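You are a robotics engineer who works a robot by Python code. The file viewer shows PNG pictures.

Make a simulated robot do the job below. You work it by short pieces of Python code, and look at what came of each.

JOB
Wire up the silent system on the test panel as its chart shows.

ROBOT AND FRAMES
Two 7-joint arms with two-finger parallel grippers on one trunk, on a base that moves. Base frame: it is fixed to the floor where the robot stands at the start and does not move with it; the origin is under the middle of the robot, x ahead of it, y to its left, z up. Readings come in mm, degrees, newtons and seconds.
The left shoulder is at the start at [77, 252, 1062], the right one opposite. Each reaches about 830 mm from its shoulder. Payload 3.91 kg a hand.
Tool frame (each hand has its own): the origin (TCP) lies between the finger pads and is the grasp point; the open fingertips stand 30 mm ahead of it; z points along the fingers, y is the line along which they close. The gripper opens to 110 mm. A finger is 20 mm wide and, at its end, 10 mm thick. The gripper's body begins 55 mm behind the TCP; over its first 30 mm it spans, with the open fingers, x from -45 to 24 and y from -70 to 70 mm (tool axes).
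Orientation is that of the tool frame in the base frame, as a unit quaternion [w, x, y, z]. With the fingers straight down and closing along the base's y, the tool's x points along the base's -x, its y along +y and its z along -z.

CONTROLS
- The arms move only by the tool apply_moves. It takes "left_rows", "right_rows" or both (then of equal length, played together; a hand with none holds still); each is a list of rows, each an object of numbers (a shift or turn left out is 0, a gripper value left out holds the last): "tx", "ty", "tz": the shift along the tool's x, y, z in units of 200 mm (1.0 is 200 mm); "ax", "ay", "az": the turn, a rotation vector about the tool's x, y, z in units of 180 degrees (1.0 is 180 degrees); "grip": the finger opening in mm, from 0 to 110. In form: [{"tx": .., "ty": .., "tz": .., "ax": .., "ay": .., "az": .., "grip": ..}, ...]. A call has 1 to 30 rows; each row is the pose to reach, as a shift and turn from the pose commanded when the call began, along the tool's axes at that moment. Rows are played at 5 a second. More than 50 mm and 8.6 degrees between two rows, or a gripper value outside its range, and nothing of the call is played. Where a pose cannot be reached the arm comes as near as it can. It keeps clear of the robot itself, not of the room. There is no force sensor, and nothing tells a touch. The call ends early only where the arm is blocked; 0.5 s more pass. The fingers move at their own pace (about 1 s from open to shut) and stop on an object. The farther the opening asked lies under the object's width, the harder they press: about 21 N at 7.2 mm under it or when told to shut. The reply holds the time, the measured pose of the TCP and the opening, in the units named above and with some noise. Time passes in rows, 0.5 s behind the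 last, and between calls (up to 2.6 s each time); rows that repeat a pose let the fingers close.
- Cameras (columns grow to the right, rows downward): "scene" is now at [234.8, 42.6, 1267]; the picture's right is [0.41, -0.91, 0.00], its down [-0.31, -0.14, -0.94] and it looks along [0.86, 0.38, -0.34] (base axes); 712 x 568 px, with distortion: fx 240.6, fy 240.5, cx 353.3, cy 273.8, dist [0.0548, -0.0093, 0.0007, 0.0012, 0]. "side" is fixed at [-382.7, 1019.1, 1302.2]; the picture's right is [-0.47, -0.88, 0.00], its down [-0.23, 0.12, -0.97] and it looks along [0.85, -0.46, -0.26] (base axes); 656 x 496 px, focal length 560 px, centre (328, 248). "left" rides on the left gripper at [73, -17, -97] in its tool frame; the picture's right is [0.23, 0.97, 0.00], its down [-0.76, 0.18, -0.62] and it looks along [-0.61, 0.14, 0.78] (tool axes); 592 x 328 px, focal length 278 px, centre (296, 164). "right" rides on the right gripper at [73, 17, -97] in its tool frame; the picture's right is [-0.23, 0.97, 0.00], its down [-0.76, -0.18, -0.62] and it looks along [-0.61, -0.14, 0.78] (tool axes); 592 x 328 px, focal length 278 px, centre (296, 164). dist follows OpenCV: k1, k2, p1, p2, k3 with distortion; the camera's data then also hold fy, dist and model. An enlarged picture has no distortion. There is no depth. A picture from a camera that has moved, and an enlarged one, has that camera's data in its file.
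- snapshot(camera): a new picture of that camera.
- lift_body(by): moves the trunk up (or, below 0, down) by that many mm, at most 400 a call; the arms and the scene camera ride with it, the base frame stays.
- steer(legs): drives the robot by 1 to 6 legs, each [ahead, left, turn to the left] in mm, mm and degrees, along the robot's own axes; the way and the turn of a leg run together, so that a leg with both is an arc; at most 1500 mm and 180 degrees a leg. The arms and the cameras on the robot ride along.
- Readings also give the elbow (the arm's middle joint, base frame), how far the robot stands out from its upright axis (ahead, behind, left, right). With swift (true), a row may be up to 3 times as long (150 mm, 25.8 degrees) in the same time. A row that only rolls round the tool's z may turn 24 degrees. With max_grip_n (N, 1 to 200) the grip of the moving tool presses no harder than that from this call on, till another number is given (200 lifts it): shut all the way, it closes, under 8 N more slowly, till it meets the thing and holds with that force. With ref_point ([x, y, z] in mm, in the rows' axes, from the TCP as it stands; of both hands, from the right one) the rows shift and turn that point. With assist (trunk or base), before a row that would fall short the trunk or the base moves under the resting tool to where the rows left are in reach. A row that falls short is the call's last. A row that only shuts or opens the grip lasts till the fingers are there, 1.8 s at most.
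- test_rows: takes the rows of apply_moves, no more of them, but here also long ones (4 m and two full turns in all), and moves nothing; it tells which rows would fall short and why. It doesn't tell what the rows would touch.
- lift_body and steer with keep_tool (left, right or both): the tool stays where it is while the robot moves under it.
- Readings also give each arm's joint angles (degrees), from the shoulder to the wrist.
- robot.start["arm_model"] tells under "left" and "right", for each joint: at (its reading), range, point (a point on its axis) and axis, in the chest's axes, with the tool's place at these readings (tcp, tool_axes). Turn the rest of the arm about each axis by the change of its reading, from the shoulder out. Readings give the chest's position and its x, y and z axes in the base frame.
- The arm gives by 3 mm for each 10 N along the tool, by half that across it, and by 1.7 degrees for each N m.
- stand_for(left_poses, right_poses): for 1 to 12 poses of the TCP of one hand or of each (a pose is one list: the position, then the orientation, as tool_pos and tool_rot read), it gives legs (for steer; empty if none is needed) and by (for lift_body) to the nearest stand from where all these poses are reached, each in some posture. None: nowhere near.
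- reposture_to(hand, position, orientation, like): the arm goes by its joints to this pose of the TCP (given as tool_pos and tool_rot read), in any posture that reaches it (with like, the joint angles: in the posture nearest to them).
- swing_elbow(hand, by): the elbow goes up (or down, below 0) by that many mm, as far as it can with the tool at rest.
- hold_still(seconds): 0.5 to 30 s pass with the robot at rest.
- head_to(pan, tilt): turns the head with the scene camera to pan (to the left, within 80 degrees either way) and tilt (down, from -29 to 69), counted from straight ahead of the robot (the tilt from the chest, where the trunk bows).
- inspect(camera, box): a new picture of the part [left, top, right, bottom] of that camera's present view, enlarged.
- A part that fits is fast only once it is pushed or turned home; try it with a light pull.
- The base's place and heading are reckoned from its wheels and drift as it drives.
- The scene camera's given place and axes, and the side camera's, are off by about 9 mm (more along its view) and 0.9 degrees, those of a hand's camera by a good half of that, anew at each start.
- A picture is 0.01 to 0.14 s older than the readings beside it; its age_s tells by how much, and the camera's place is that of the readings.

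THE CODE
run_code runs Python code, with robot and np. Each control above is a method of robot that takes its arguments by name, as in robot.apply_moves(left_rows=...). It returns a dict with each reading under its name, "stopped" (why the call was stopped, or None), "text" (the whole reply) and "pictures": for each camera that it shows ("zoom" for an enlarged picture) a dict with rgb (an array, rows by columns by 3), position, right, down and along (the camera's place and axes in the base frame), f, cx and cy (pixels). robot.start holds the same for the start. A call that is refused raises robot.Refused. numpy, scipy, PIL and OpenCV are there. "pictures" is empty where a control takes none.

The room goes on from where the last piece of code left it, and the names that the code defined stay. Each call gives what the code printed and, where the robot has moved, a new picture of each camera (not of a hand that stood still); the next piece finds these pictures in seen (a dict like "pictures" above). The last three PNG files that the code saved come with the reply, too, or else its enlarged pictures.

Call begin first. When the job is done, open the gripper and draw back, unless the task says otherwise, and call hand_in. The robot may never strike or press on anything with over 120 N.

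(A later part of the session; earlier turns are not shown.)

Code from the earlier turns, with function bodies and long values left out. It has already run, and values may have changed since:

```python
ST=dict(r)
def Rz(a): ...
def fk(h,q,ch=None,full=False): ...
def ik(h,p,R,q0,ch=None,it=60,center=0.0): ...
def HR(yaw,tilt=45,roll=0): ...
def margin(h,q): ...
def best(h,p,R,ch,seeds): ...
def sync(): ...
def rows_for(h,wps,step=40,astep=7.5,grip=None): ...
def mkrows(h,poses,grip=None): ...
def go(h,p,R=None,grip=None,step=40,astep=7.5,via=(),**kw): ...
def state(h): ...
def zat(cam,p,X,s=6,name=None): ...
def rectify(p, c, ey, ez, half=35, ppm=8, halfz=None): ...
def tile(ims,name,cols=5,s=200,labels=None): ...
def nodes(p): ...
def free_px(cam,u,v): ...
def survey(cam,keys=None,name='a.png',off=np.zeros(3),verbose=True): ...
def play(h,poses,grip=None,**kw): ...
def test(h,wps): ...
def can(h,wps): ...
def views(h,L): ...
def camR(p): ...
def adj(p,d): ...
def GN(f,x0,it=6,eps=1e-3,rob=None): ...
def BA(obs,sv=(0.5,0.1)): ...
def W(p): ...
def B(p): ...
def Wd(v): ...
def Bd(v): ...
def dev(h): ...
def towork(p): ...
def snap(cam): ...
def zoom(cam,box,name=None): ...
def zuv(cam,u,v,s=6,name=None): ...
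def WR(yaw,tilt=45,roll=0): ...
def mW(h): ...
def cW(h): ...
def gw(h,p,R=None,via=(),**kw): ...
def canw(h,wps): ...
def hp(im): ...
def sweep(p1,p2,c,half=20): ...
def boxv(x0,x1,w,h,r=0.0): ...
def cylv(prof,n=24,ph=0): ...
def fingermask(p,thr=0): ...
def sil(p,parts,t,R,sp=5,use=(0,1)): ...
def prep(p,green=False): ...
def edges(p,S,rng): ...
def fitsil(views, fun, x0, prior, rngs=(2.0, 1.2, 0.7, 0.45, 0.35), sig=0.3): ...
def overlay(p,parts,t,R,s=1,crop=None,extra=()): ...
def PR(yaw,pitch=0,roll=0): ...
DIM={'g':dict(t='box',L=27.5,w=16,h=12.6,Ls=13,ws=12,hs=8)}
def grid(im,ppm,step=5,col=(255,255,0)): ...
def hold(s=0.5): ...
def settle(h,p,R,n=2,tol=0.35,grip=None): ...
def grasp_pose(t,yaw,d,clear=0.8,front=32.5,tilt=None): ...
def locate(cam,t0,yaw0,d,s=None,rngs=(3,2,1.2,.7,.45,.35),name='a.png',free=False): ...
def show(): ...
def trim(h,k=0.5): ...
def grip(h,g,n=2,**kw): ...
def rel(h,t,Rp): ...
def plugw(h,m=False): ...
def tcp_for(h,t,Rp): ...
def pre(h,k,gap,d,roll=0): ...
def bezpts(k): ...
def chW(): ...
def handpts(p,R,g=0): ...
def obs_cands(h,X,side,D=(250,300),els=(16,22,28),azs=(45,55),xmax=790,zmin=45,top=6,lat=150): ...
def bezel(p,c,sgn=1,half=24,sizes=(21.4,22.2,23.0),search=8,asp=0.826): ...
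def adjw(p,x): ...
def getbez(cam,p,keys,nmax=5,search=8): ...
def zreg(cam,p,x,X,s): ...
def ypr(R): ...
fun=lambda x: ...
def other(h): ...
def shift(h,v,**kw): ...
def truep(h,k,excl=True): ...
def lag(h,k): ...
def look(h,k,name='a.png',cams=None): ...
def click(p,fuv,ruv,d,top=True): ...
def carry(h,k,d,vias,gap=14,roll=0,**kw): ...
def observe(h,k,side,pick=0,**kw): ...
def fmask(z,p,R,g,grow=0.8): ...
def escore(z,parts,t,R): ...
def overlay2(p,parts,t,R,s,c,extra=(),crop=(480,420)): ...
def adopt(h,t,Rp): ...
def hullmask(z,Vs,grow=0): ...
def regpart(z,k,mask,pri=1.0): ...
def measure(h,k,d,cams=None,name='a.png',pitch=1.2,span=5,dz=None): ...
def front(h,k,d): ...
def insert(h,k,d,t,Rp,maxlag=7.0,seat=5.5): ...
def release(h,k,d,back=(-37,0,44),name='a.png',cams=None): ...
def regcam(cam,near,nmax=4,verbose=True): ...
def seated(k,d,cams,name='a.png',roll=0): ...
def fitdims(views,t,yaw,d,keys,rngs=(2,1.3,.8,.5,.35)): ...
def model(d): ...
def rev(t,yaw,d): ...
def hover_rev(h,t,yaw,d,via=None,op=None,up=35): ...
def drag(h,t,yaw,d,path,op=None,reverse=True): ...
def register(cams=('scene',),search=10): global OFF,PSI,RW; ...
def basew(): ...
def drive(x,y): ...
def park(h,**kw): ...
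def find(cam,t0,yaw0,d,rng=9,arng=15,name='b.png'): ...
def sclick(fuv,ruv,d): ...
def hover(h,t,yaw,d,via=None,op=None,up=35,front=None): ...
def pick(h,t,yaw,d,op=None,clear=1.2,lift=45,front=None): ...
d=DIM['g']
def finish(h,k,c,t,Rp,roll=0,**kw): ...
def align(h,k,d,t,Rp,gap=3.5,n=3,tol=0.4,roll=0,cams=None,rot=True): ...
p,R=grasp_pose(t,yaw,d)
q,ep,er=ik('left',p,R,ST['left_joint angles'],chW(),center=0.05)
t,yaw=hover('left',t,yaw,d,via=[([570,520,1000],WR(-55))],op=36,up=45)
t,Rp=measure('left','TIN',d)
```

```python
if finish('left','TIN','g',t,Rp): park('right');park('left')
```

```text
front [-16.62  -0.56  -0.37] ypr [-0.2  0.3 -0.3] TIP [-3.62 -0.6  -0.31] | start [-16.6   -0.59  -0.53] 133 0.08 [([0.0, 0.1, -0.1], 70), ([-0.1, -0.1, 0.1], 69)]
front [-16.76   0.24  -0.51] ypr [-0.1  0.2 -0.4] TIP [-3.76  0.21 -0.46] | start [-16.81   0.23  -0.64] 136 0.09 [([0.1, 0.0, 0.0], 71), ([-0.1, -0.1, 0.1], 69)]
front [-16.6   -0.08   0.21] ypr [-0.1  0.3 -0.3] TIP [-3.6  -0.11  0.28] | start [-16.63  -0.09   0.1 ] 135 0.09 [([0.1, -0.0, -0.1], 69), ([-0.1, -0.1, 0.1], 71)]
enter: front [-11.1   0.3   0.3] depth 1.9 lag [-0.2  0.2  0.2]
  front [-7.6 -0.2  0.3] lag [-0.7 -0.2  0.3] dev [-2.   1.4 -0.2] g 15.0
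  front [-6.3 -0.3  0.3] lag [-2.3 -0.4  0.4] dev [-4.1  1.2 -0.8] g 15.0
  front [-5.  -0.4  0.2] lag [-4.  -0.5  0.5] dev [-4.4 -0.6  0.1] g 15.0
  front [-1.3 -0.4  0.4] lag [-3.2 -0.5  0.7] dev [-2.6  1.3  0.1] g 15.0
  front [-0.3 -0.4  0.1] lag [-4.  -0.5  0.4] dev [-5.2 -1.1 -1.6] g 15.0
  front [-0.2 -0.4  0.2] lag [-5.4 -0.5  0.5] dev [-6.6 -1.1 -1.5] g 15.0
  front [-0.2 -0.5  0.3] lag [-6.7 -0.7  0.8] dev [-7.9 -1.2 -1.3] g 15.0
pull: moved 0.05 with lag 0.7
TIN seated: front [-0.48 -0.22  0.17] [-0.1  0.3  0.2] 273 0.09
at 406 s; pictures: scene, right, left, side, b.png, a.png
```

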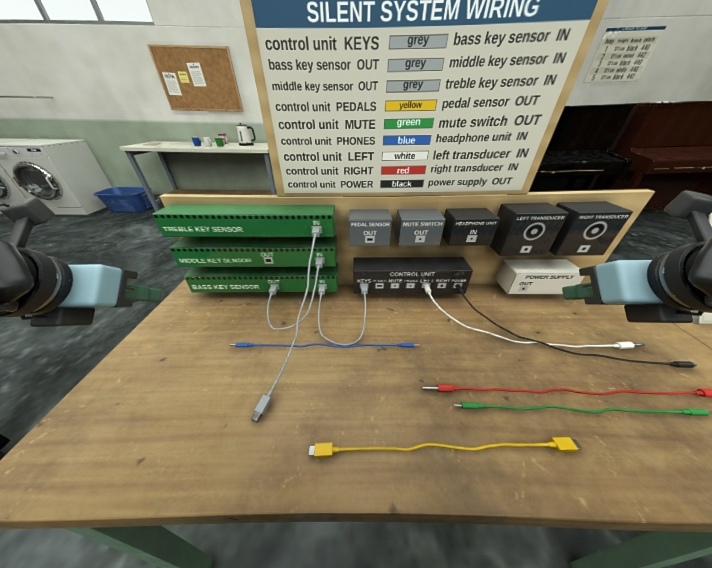

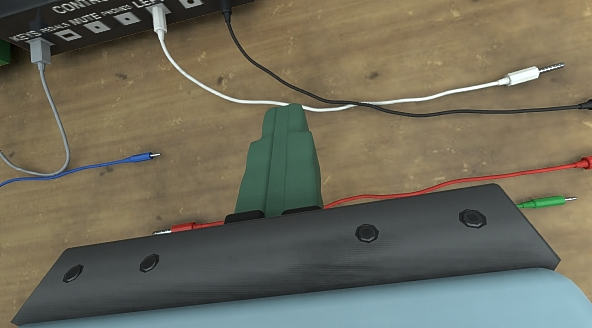

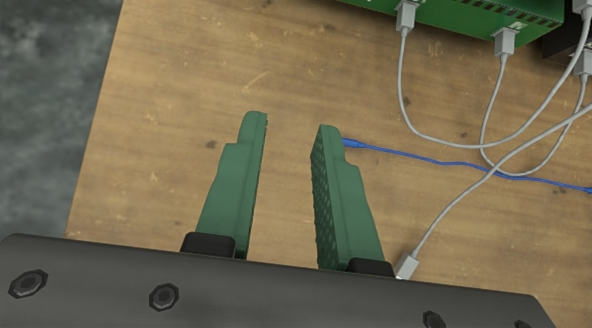

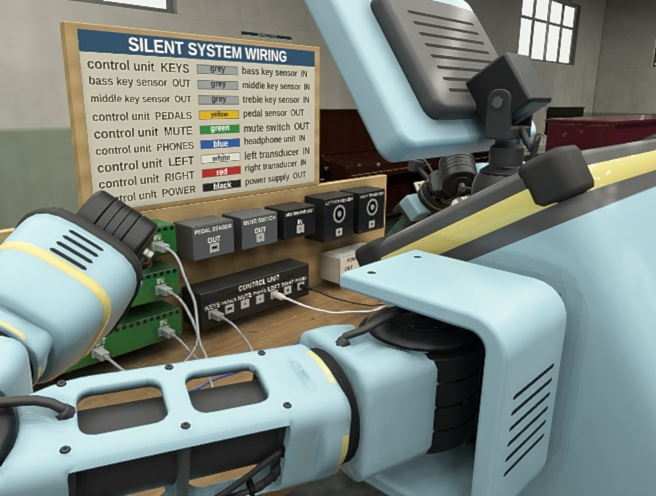

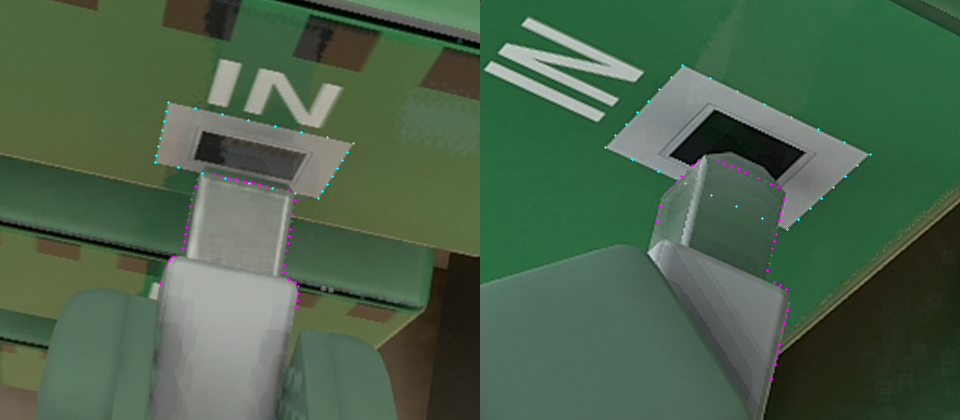

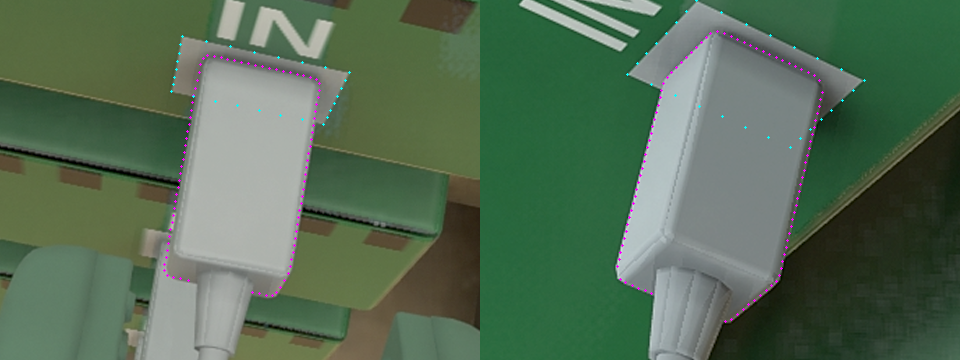

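```python
t,yaw=sclick((258,412),(266,397),d);print(t,yaw)
t,yaw=find('scene',t,yaw,d)
t,yaw=hover_rev('left',t,yaw,d,op=36)
```

```text
[561.79 661.38 827.5 ] 167.39203112344924
found [561.  659.4 827.5 165. ] 115 0.01
cannot: left hand would fall short: row 1, 2 (row 1: joint 4 at its end (1 is at the shoulder); short by 44.0 mm and 3.0 degrees; the last pose is in reach with the trunk moved by 50.0 mm; with assist the robot looks for a place
Traceback (most recent call last):
  File "code74", line 4, in <module>
    t,yaw=hover_rev('left',t,yaw,d,op=36)
          ~~~~~~~~~^^^^^^^^^^^^^^^^^^^^^^
  File "code50", line 8, in hover_rev
    if not canw(h,wps):raise RuntimeError('unreachable')
                       ^^^^^^^^^^^^^^^^^^^^^^^^^^^^^^^^^
RuntimeError: unreachable
at 406 s; pictures: scene, side, b.png
```

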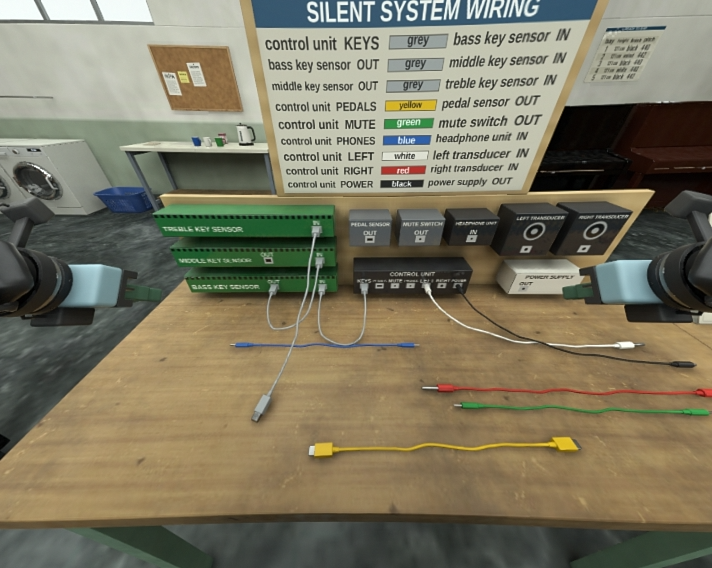

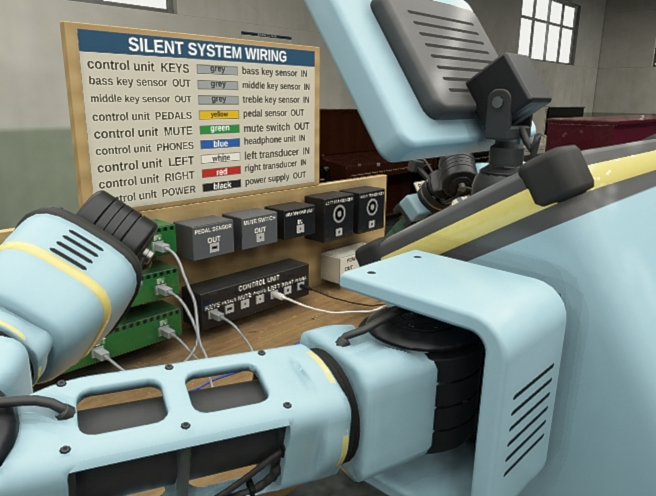

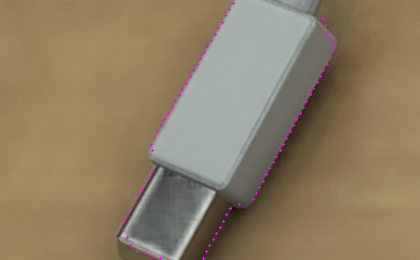

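```python
drive(25,560);register()
t,yaw=hover_rev('left',t,yaw,d,op=36,via=[([570,760,980],WR(-10))])
drag('left',t,yaw,d,[[35,40,-35],[85,75,-70]],op=28)
park('left')
```

```text
None []
(array([ 25.62, 563.04]), np.float64(0.08647394546425957))
register ['PED', 'MSW', 'HP', 'LT', 'RT', 'PSU', 'PEDALS', 'MUTE', 'PHONES', 'RIGHT'] [-0.45 -0.59 -0.03  0.01] sd [0.08 0.04 0.01 0.02] rms 0.08
left W [561.1 658.7 884.7] dev [ 0.3 -0.4 -0.3] [0.01 0.09 0.03] g 35.8 q [ 108   38  -87  123 -144   76   74] elb [ 371.  997. 1020.] chest z 1092.9 t 411.5
plug [560.1 659.4 827.5 158.6  -0.    0. ] (161, 0.09294728613586441)
held 14.8
left W [645.2 733.8 909.8] dev [ 0.6 -0.8 -1.9] [ 0.21 -0.12 -0.05] g 27.9 q [114  40 -85  72 -54  68 -68] elb [ 369. 1003. 1052.] chest z 1091.8 t 421.8
at 425 s; pictures: scene, right, left, side, a.png
```

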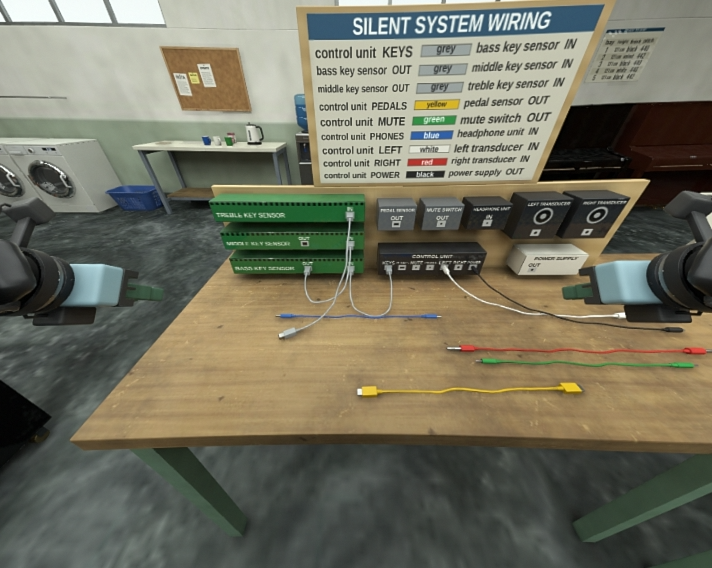

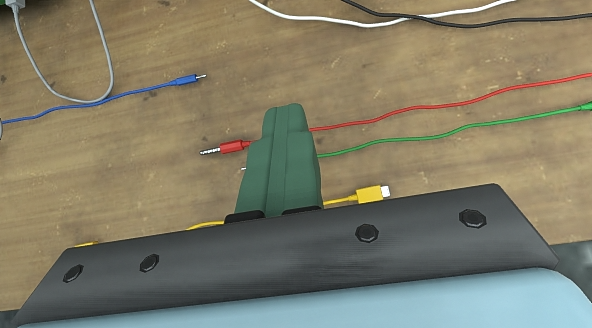

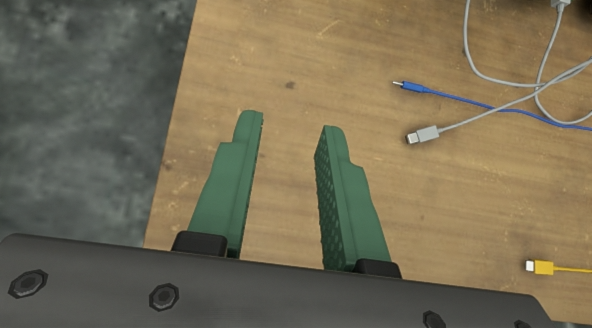

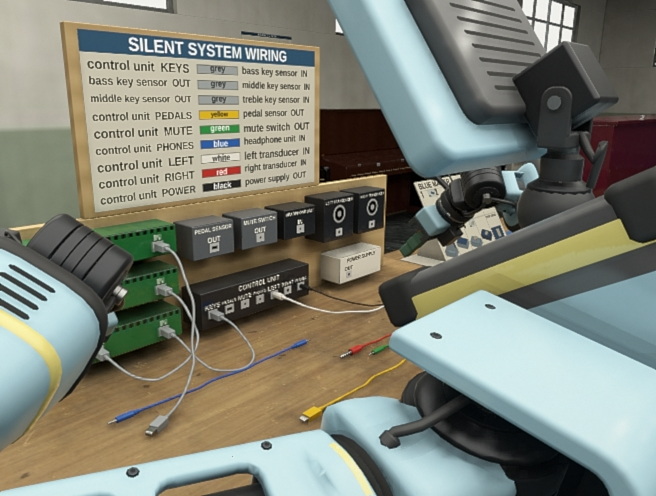

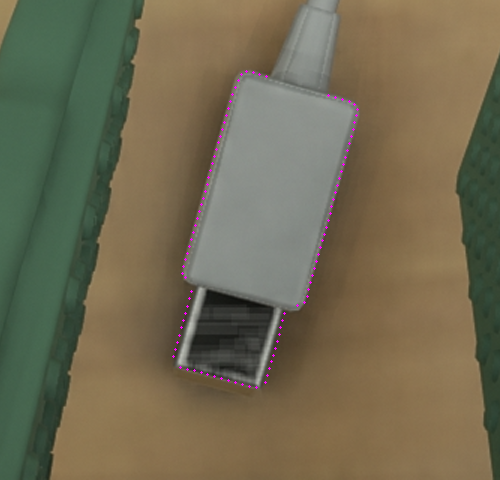

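```python
t,yaw=sclick((282,336),(294,331),d);print(t,yaw)
drive(112,640);register()
t,yaw=find('scene',t,yaw,d,name=None)
def pose3(cams,t,yaw,d,name='a.png'):
    Z=[];parts=model(d)
    for c in cams:
        p=snap(c);z=zat(c,p,t-Rz(yaw)@[7,0,0],float(np.clip(np.linalg.norm(t-p['position'])/55,2,6)));prep(z);Z.append(z)
    n=len(Z);fun=lambda x:(parts,[(x[:3]+x[6+3*i:9+3*i],PR(*x[3:6])) for i in range(n)])
    x,sd,q=fitsil(Z,fun,[*t,yaw,0,0]+[0]*3*n,[3,3,2,5,5,5]+[.5]*3*n,rngs=(2,1.3,.8,.5,.35));print('pose',x[:6].round(1),sd[:6].round(1),q)
    tile([overlay2(z,parts,*ps,6.5/(z['f']/np.linalg.norm(t-z['position'])),t-Rz(yaw)@[10,0,0],crop=(480,380)) for z,ps in zip(Z,fun(x)[1])],name,n,480)
    return x[:3],x[3:6]
pose3(['scene','left'],t,yaw,d)
```

```text
[639.64 739.31 827.5 ] 121.06371652298053
None []
(array([111.66, 637.09]), np.float64(-0.0871001577438335))
register ['MOUT', 'PED', 'MSW', 'HP', 'LT', 'RT', 'PEDALS', 'MUTE', 'PHONES', 'RIGHT'] [-0.63 -0.83 -0.13  0.01] sd [0.06 0.04 0.01 0.02] rms 0.08
found [642.2 734.6 827.5 116.6] 95 0.11
pose [643.  734.8 826.5 115.6  -2.    1.3] [0.5 0.4 0.7 0.1 0.3 0.5] (250, 0.021506866384493704)
at 427 s; pictures: scene, right, left, side, a.png
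```

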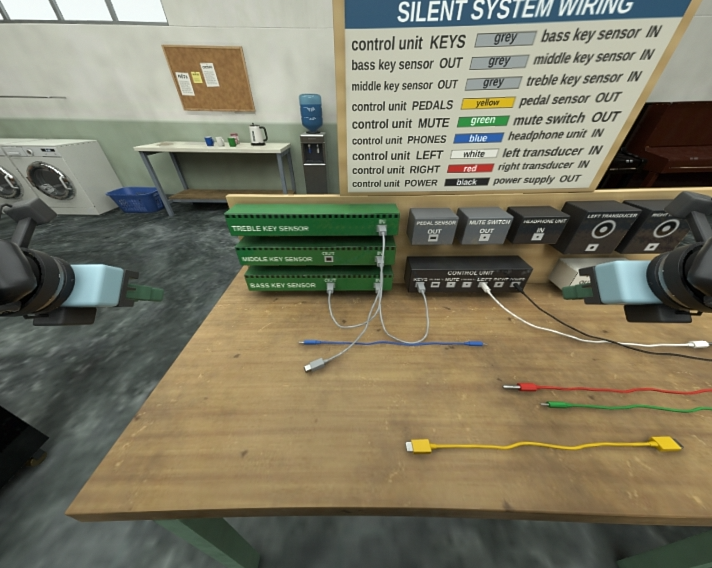

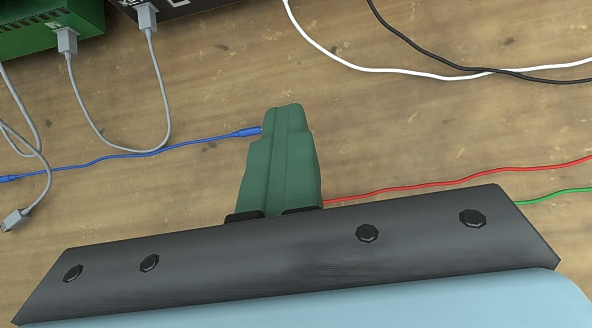

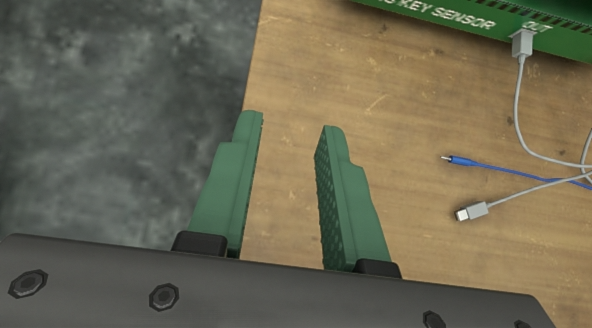

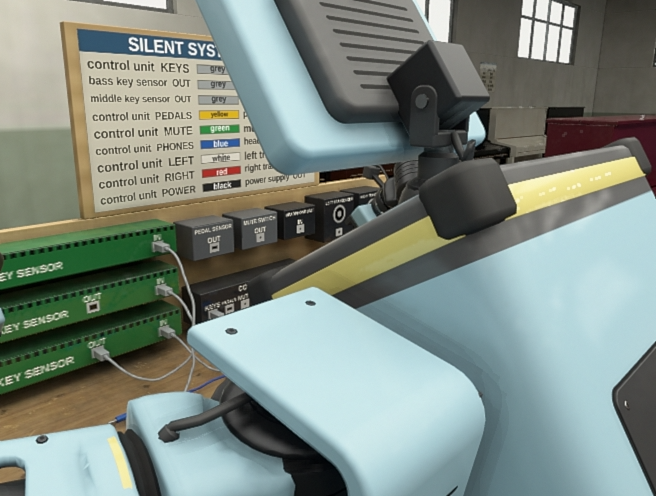

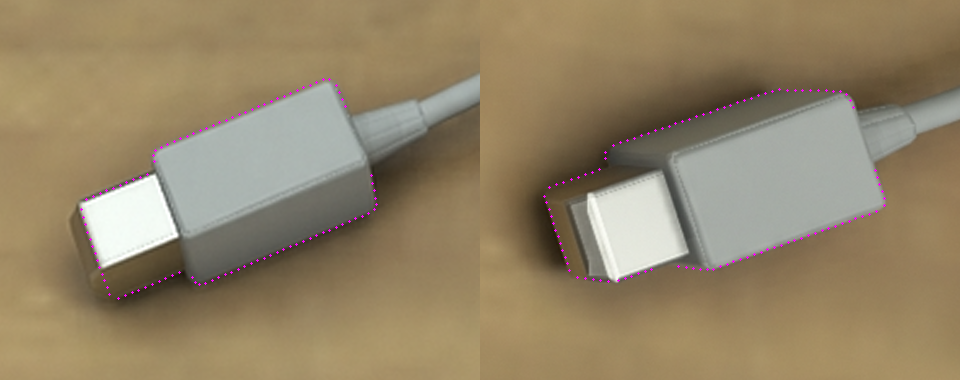

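```python
t=np.array([642.8,734.8,827.5]);yaw=115.8
t,yaw=hover('right',t,yaw,d,via=[([600,560,1000],WR(60)),([610,690,960],WR(105))],op=38)
```

```text
right W [656.8 704.1 886. ] dev [-0.1 -0.7  0.4] [-0.02  0.01  0.05] g 38.1 q [102   9 -67  66 -76  79 -65] elb [505. 362. 980.] chest z 1092.2 t 432.0
plug [641.1 733.9 827.5 115.1  -0.    0. ] (149, 0.026808820667273334)
at 432 s; pictures: scene, right, side, a.png
```

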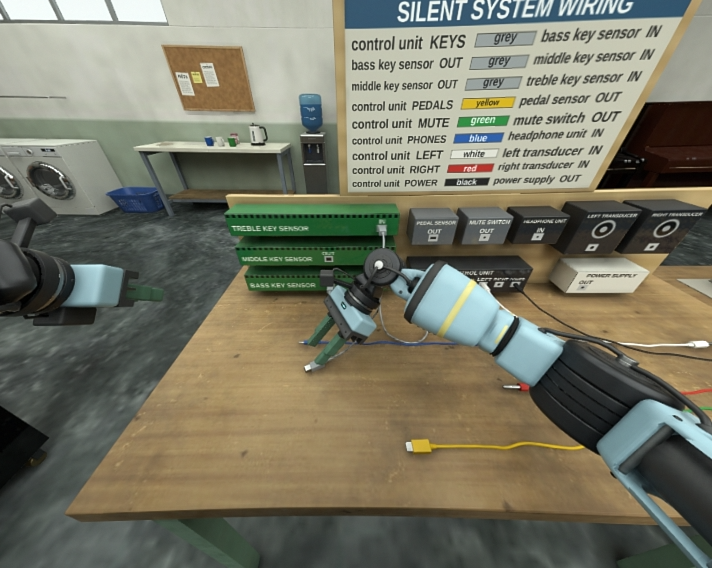

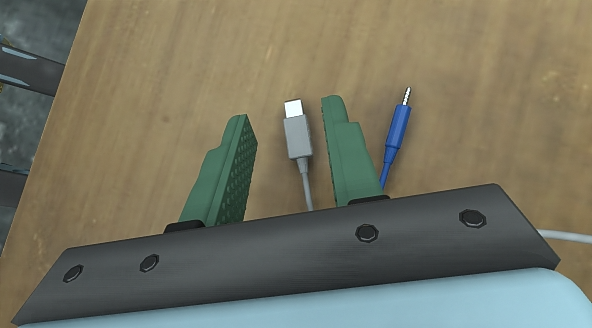

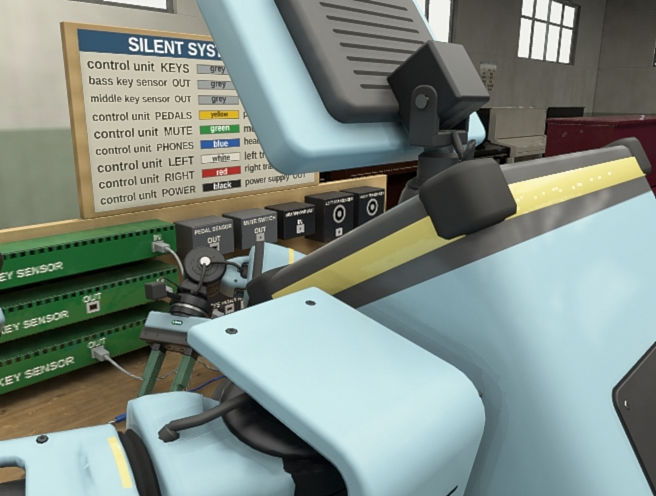

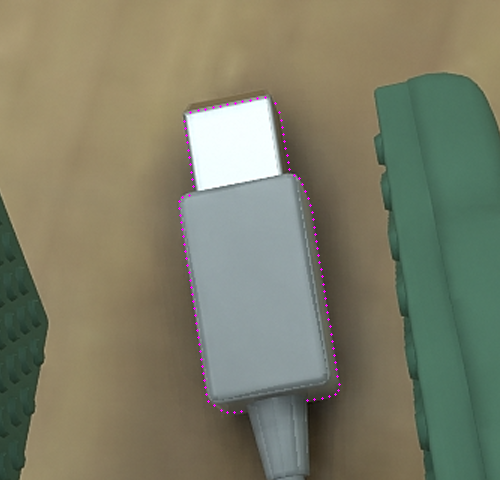

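```python
pick('right',t,yaw,d,op=30,lift=30)
carry('right','MOUT',d,[[660,745,890,85],[730,740,940,40]])
observe('left','MOUT',-1,D=(280,330,380),els=(16,20,24,28),azs=(48,55,62),zmin=70)
hold();t,Rp=measure('right','MOUT',d,pitch=2.5)
```

```text
down dev [-0.5  0.5 -0.3]
right W [654.1 704.1 881.1] dev [-0.9 -0.4  0.4] [-0.07 -0.2  -0.24] g 15.0 q [101   9 -67  68 -76  78 -64] elb [504. 359. 976.] chest z 1092.3 t 435.4
right W [806.4 709.2 975.6] dev [-0.6  0.1 -0.1] [ 0.12 -0.01 -0.04] g 15.1 q [ 115   -6  -75   59 -143   80   64] elb [ 513.  450. 1059.] chest z 1092.9 t 442.2
25.2 [743.13 875.   940.84] [  91.   57.  -60.  107. -122.   41.   56.] (280, 16, 62, -12, 55, -30, 449, 49)
25.2 [756.62 874.37 944.62] [  84.   54.  -52.  107. -134.   40.   60.] (280, 16, 62, -12, 62, -30, 434, 84)
24.5 [739.13 940.7  944.55] [  85.   64.  -55.  111. -133.   40.   51.] (330, 16, 62, -12, 62, -15, 517, 60)
left W [739.7 874.7 940.5] dev [-3.4 -0.3 -0.3] [ 0.02 -0.12  0.05] g 0.1 q [ 112   61  -88  108 -124   30   68] elb [ 368. 1165. 1054.] chest z 1093.7 t 444.1
front [-27.43  -0.34  -0.83] ypr [-0.1 -0.4  0.1] TIP [-14.43  -0.37  -0.92] | start [-28.43  -0.75   0.68] 108 0.09 [([0.0, 0.0, -0.0], 88), ([0.0, 0.0, 0.0], 88)]
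at 445 s; pictures: scene, right, left, side, a.png
```

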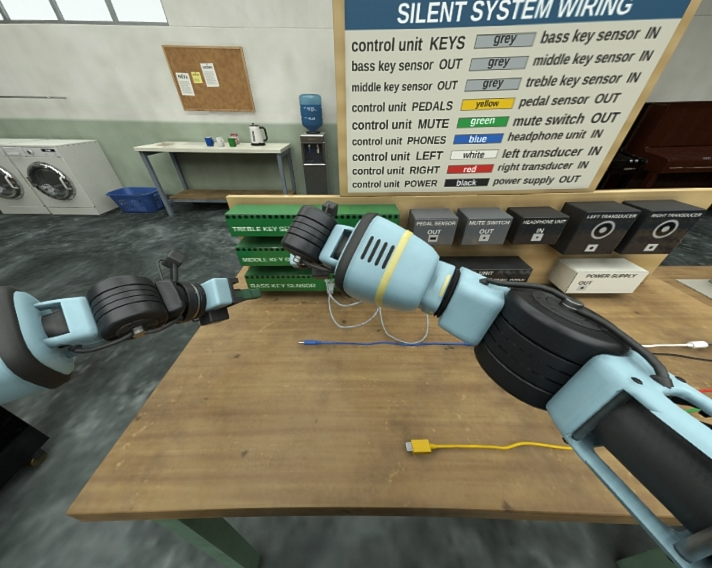

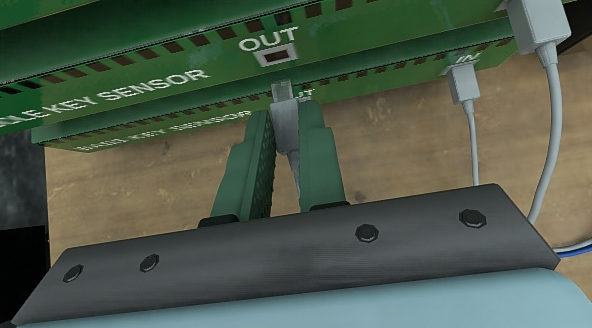

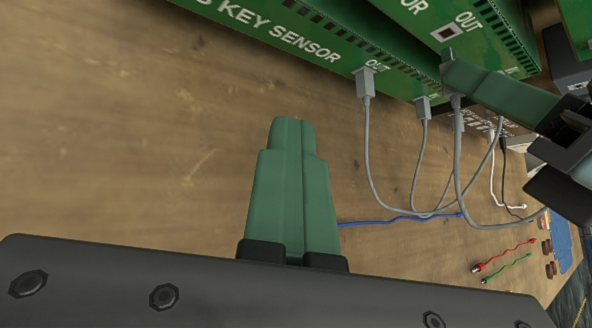

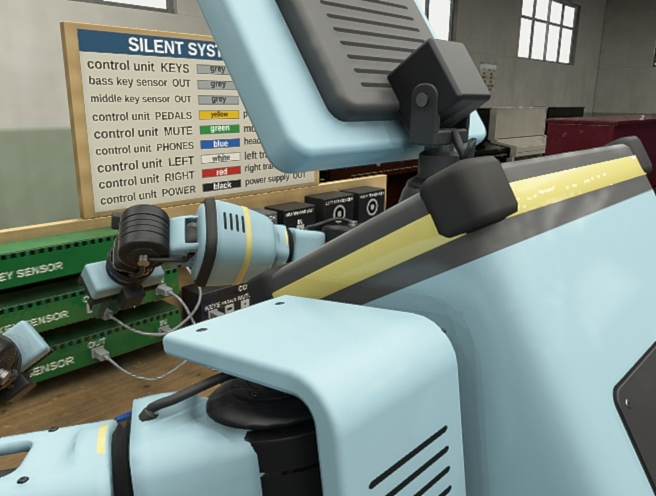

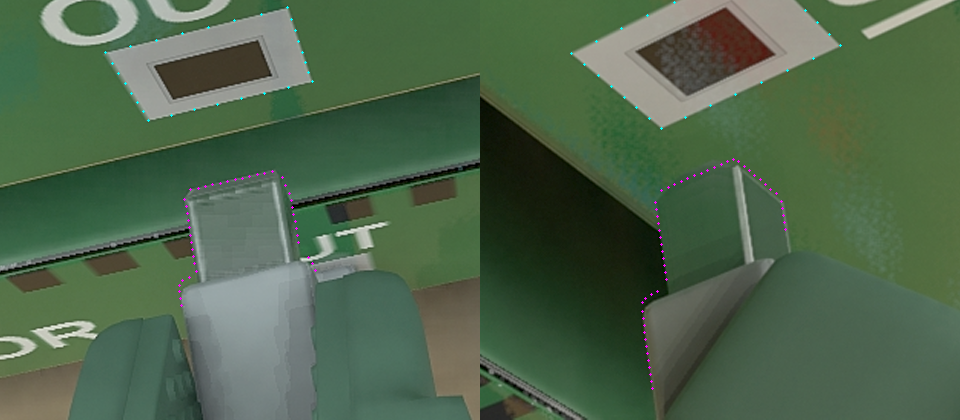

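```python
if finish('right','MOUT','g',t,Rp,back=(-45,8,50)):
    park('left');shift('right',[-70,0,40]);park('right')
```

```text
front [-15.73   0.27   0.17] ypr [ 0.5  0.4 -0. ] TIP [-2.74  0.39  0.26] | start [-15.78   0.34  -0.06] 109 0.09 [([0.5, 0.2, 0.2], 70), ([-1.2, 0.7, -0.5], 66)]
enter: front [-10.9  -0.1  -0.6] depth 2.1 lag [-0.1  0.  -0.5]
  front [-8.2  0.1 -0.4] lag [-1.4  0.1 -0.3] dev [-1.8  0.3  0.2] g 15.0
  front [-5.4  0.   0.2] lag [-2.5  0.2  0.3] dev [-1.2  0.4  0.7] g 15.0
  front [-4.1  0.2 -0.2] lag [-4.   0.4  0.2] dev [-3.3 -0.5  1.2] g 15.0
  front [-0.7  0.3 -0.2] lag [-3.6  0.6  0.2] dev [-3.6  1.1  2. ] g 15.0
  front [ 0.9  0.3 -0.4] lag [-3.5  0.5  0.1] dev [-3.9  0.6  0.3] g 15.0
  front [ 0.6  2.1 -1.1] lag [-5.2  2.3 -0.6] dev [-5.3  0.6  0.4] g 15.0
  front [ 1.1  0.5 -0.4] lag [-6.2  0.7  0.2] dev [-6.6  0.8  0.5] g 15.0
pull: moved 0.06 with lag 0.8
MOUT seated: front [-0.39  0.23  0.07] [ 0.2  0.4 -0.3] 267 0.05
at 463 s; pictures: scene, right, left, side, b.png, a.png
```

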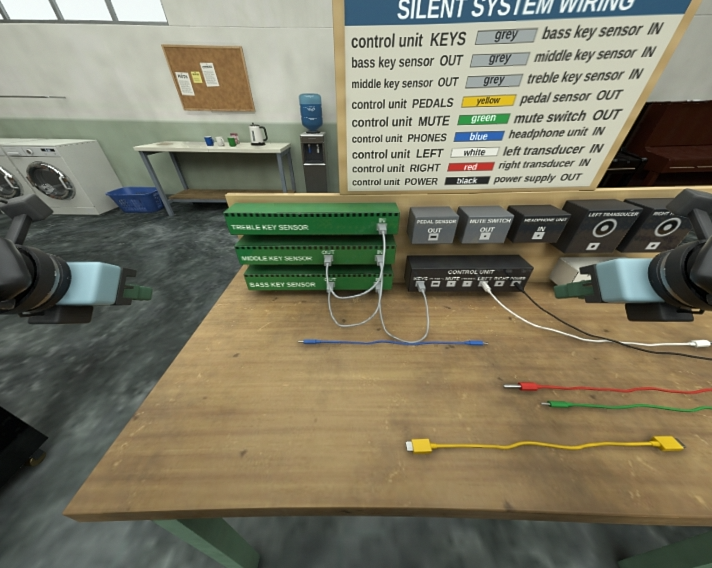

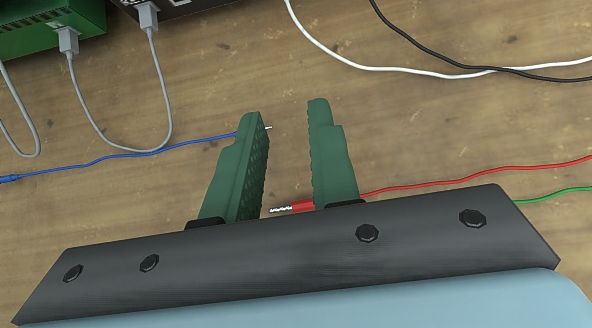

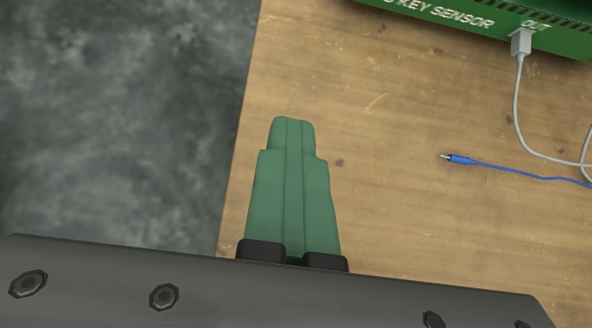

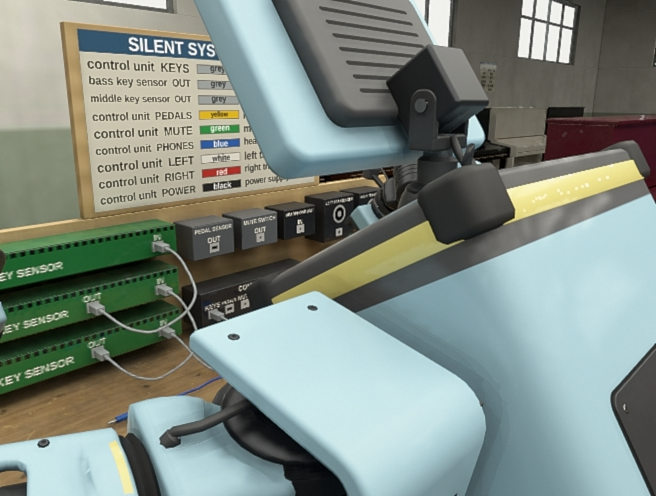

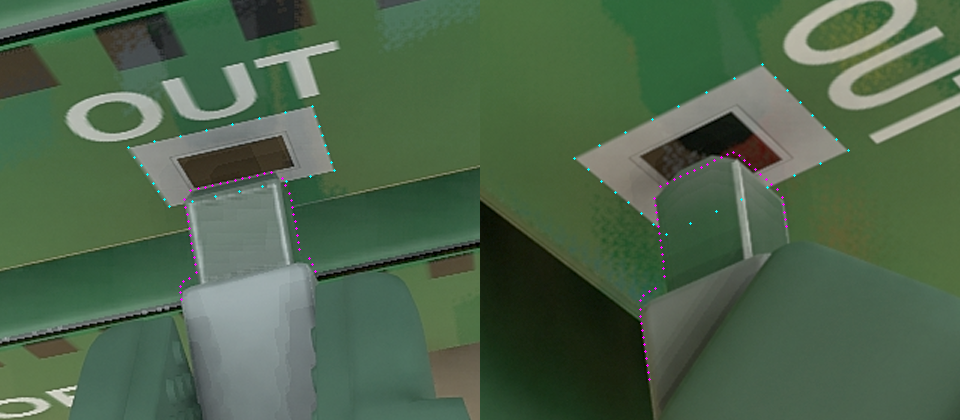

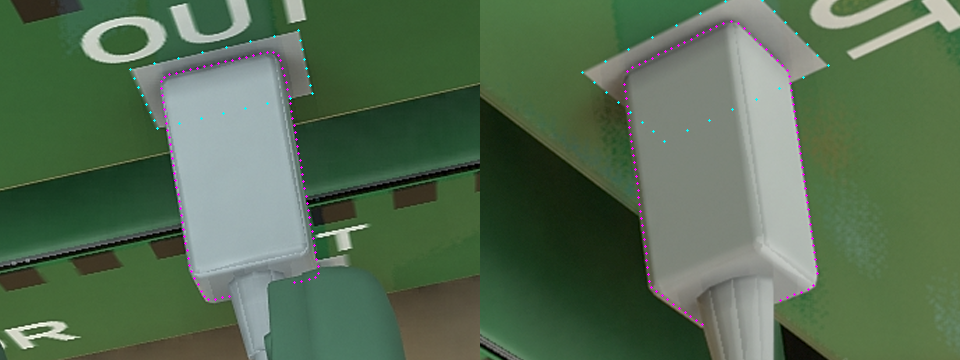

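```python
drive(112,215);register()
d=DIM['r'];t,yaw=find('scene',[604,335],90,d,rng=14,name='b.png')
t,yaw=hover('right',t,yaw,d,via=[([620,120,990],WR(55))],op=33)
```

```text
None []
(array([113.56, 211.29]), np.float64(-0.1525779762329016))
register ['PED', 'MSW', 'HP', 'LT', 'RT', 'PSU', 'PEDALS', 'MUTE', 'PHONES', 'RIGHT'] [ 3.04 -4.38 -0.27 -0.02] sd [0.07 0.03 0.02 0.02] rms 0.09
found [604.1 335.5 827.7  90.5] 123 0.02
right W [606.4 300.8 884.1] dev [ 1.   0.1 -0.6] [ 0.11 -0.04  0.05] g 32.8 q [102  19 -76  97 -94  56 -20] elb [ 493. -114.  979.] chest z 1089.3 t 471.6
plug [603.1 334.9 827.7  90.1  -0.    0. ] (174, 0.08473062868054132)
at 472 s; pictures: scene, right, left, side, b.png, a.png
```

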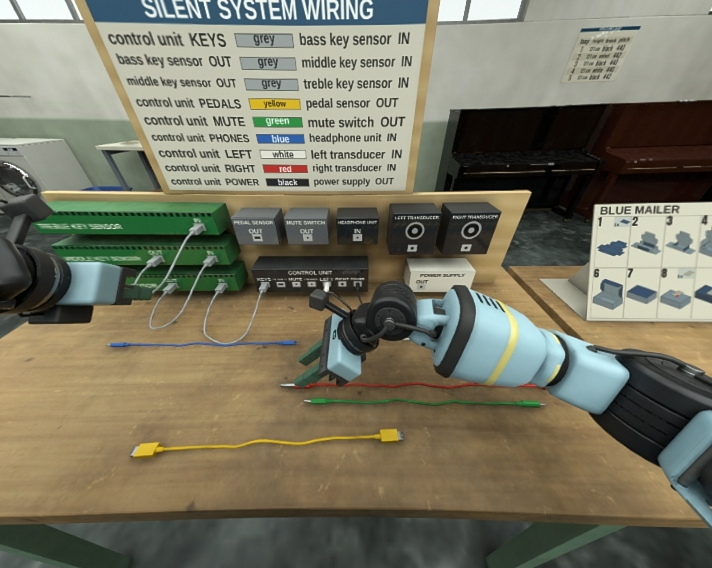

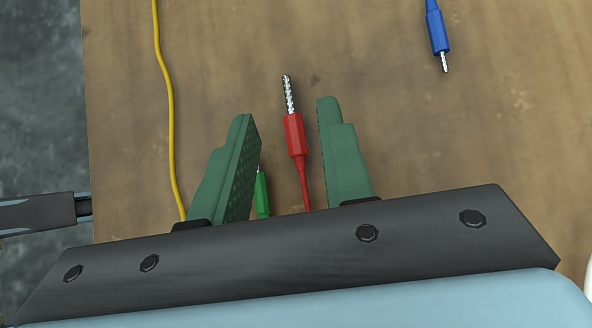

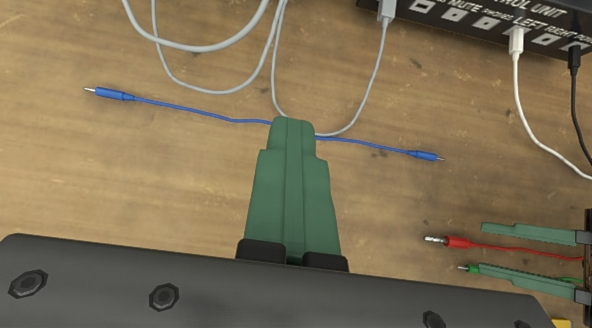

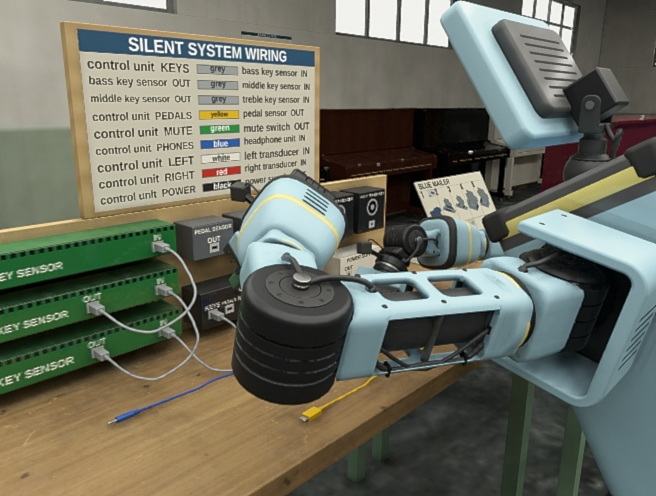

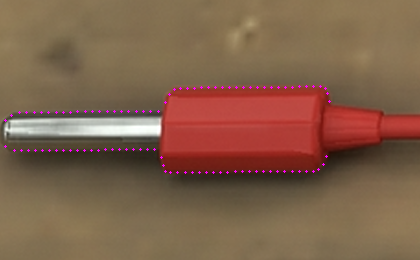

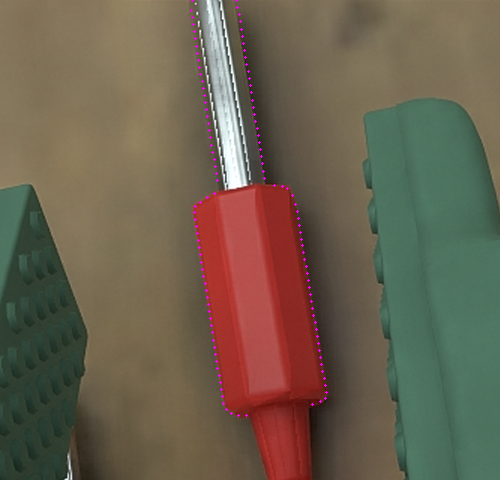

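```python
pick('right',t,yaw,d,op=23)
carry('right','RIGHT',d,[[690,300,890,55],[760,262,888,15]])
observe('left','RIGHT',-1,D=(330,380,430),els=(24,28,32),azs=(42,48,55),zmin=70,xmax=715)
hold();t,Rp=measure('right','RIGHT',d)
```

```text
down dev [-1.2 -0.3  0.5]
right W [602.7 299.1 895.1] dev [-0.5 -0.8 -0.6] [-0.18 -0.11 -0.17] g 12.0 q [103  20 -75  98 -94  57 -18] elb [ 499. -120.  984.] chest z 1089.3 t 475.5
right W [787.4 254.2 893.8] dev [-0.5 -0.6  0.1] [ 0.01 -0.1  -0.13] g 12.0 q [ 107    2  -78   72 -149   79   70] elb [ 512.  -20. 1004.] chest z 1088.5 t 480.7
15.0 [680.04 466.16 940.03] [  76.   66.  -48.  123. -134.   37.   65.] (380, 24, 55, -15, 62, -30, 370, 60)
14.5 [681.22 495.84 921.95] [  85.   67.  -58.  124. -141.   53.   67.] (380, 24, 55, -5, 55, -15, 480, 55)
13.7 [678.99 470.46 936.25] [  82.   66.  -53.  124. -136.   47.   74.] (380, 24, 55, -5, 55, -30, 402, 69)
left W [678.8 467.5 939.1] dev [-1.2  1.3 -0.9] [ 0.26  0.13 -0.05] g 0.1 q [ 111   72  -90  123 -144   27   85] elb [ 316.  774. 1054.] chest z 1086.9 t 483.2
front [-43.16  -1.1   -0.87] ypr [ 1.1  0.1 -0. ] TIP [-13.46  -0.55  -0.8 ] | start [-43.72  -1.84   0.06] 189 0.08 [([-0.0, 0.0, 0.0], 88), ([0.1, -0.1, -0.0], 88)]
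at 484 s; pictures: scene, right, left, side, a.png
```

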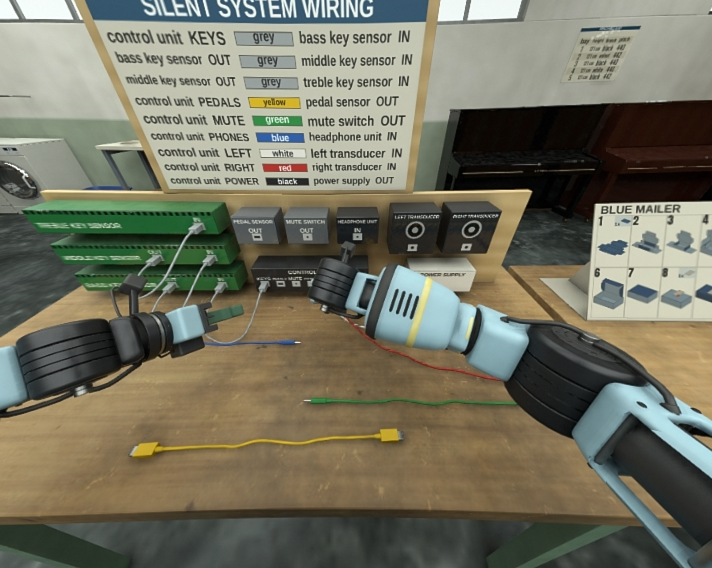

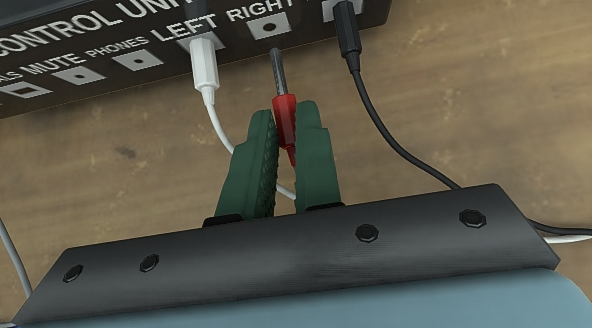

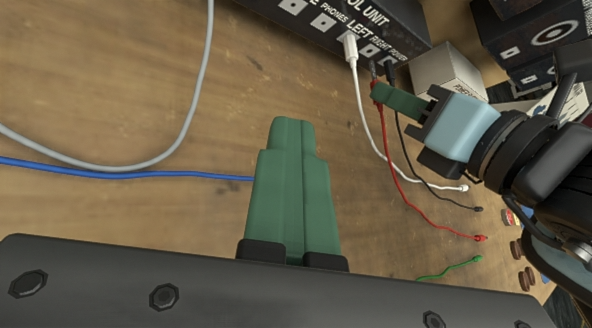

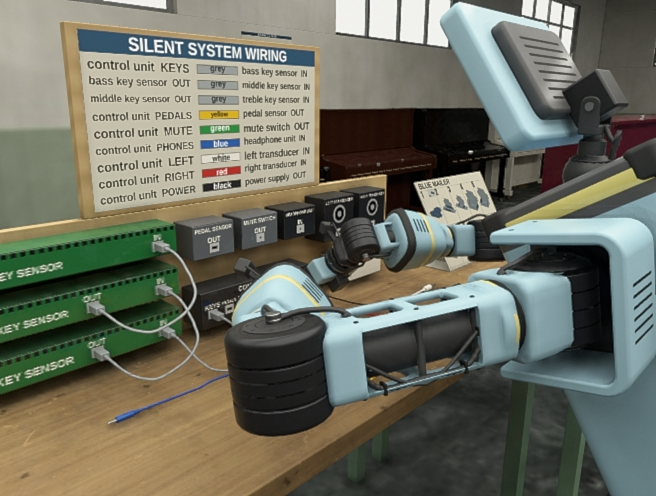

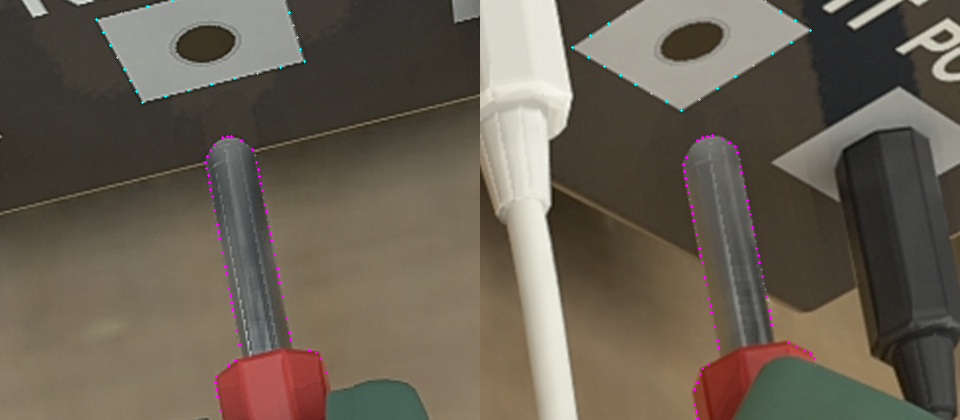

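```python
if finish('right','RIGHT','r',t,Rp): park('left');park('right')
```

```text
front [-33.62   0.77   0.06] ypr [ 0.3 -0.1  0. ] TIP [-3.92  0.95  0.01] | start [-33.66   0.81   0.12] 215 0.02 [([-0.0, -0.0, 0.0], 77), ([0.0, -0.1, -0.0], 74)]
front [-33.27   0.36   0.15] ypr [ 0.3 -0.  -0. ] TIP [-3.57  0.52  0.15] | start [-33.33   0.42   0.28] 216 0.01 [([-0.0, 0.0, 0.1], 77), ([0.0, -0.1, -0.0], 74)]
front [-32.56  -0.52  -0.01] ypr [0.3 0.  0. ] TIP [-2.86 -0.37 -0.01] | start [-32.54  -0.46   0.11] 216 0.01 [([-0.0, 0.0, 0.1], 78), ([0.0, -0.1, -0.0], 75)]
enter: front [-28.2  -0.3  -0.4] depth 1.5 lag [-0.7 -0.2 -0.4]
  front [-24.3   0.   -0.2] lag [-0.8  0.1 -0.2] dev [ 0.4 -0.9  0.6] g 12.0
  front [-20.2   0.   -0.2] lag [-0.6  0.1 -0.1] dev [ 0.7 -0.   0.7] g 12.0
  front [-16.6   0.    0.1] lag [-1.   0.2  0.2] dev [-0.  -0.   0.6] g 12.0
  front [-12.7   0.   -0.1] lag [-1.1  0.1  0.1] dev [-0.5 -0.5  1.2] g 12.0
  front [-10.8   0.3   0.2] lag [-3.1  0.5  0.5] dev [-2.4  0.7  0.4] g 12.0
  front [-7.4  0.6  0.3] lag [-3.7  0.8  0.6] dev [-2.6  0.2  1.5] g 12.0
  front [-4.7  0.6  0.3] lag [-4.   0.9  0.6] dev [-4.2  1.4 -0.5] g 12.0
  front [-1.2  0.6  0.2] lag [-3.4  0.8  0.6] dev [-2.9  0.3  0.5] g 12.0
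  front [0.1 0.5 0.3] lag [-3.9  0.6  0.6] dev [-4.  -0.6  0.7] g 12.0
  front [0.2 0.6 0.3] lag [-5.2  0.8  0.7] dev [-5.3 -0.3  0.8] g 12.0
  front [0.2 0.6 0.3] lag [-6.7  0.8  0.7] dev [-6.8 -0.3  0.8] g 12.0
pull: moved 0.02 with lag 1.0
RIGHT seated: front [0.1  0.17 0.02] [-0.4  0.1  0.2] 238 0.01
at 511 s; pictures: scene, right, left, side, b.png, a.png
```

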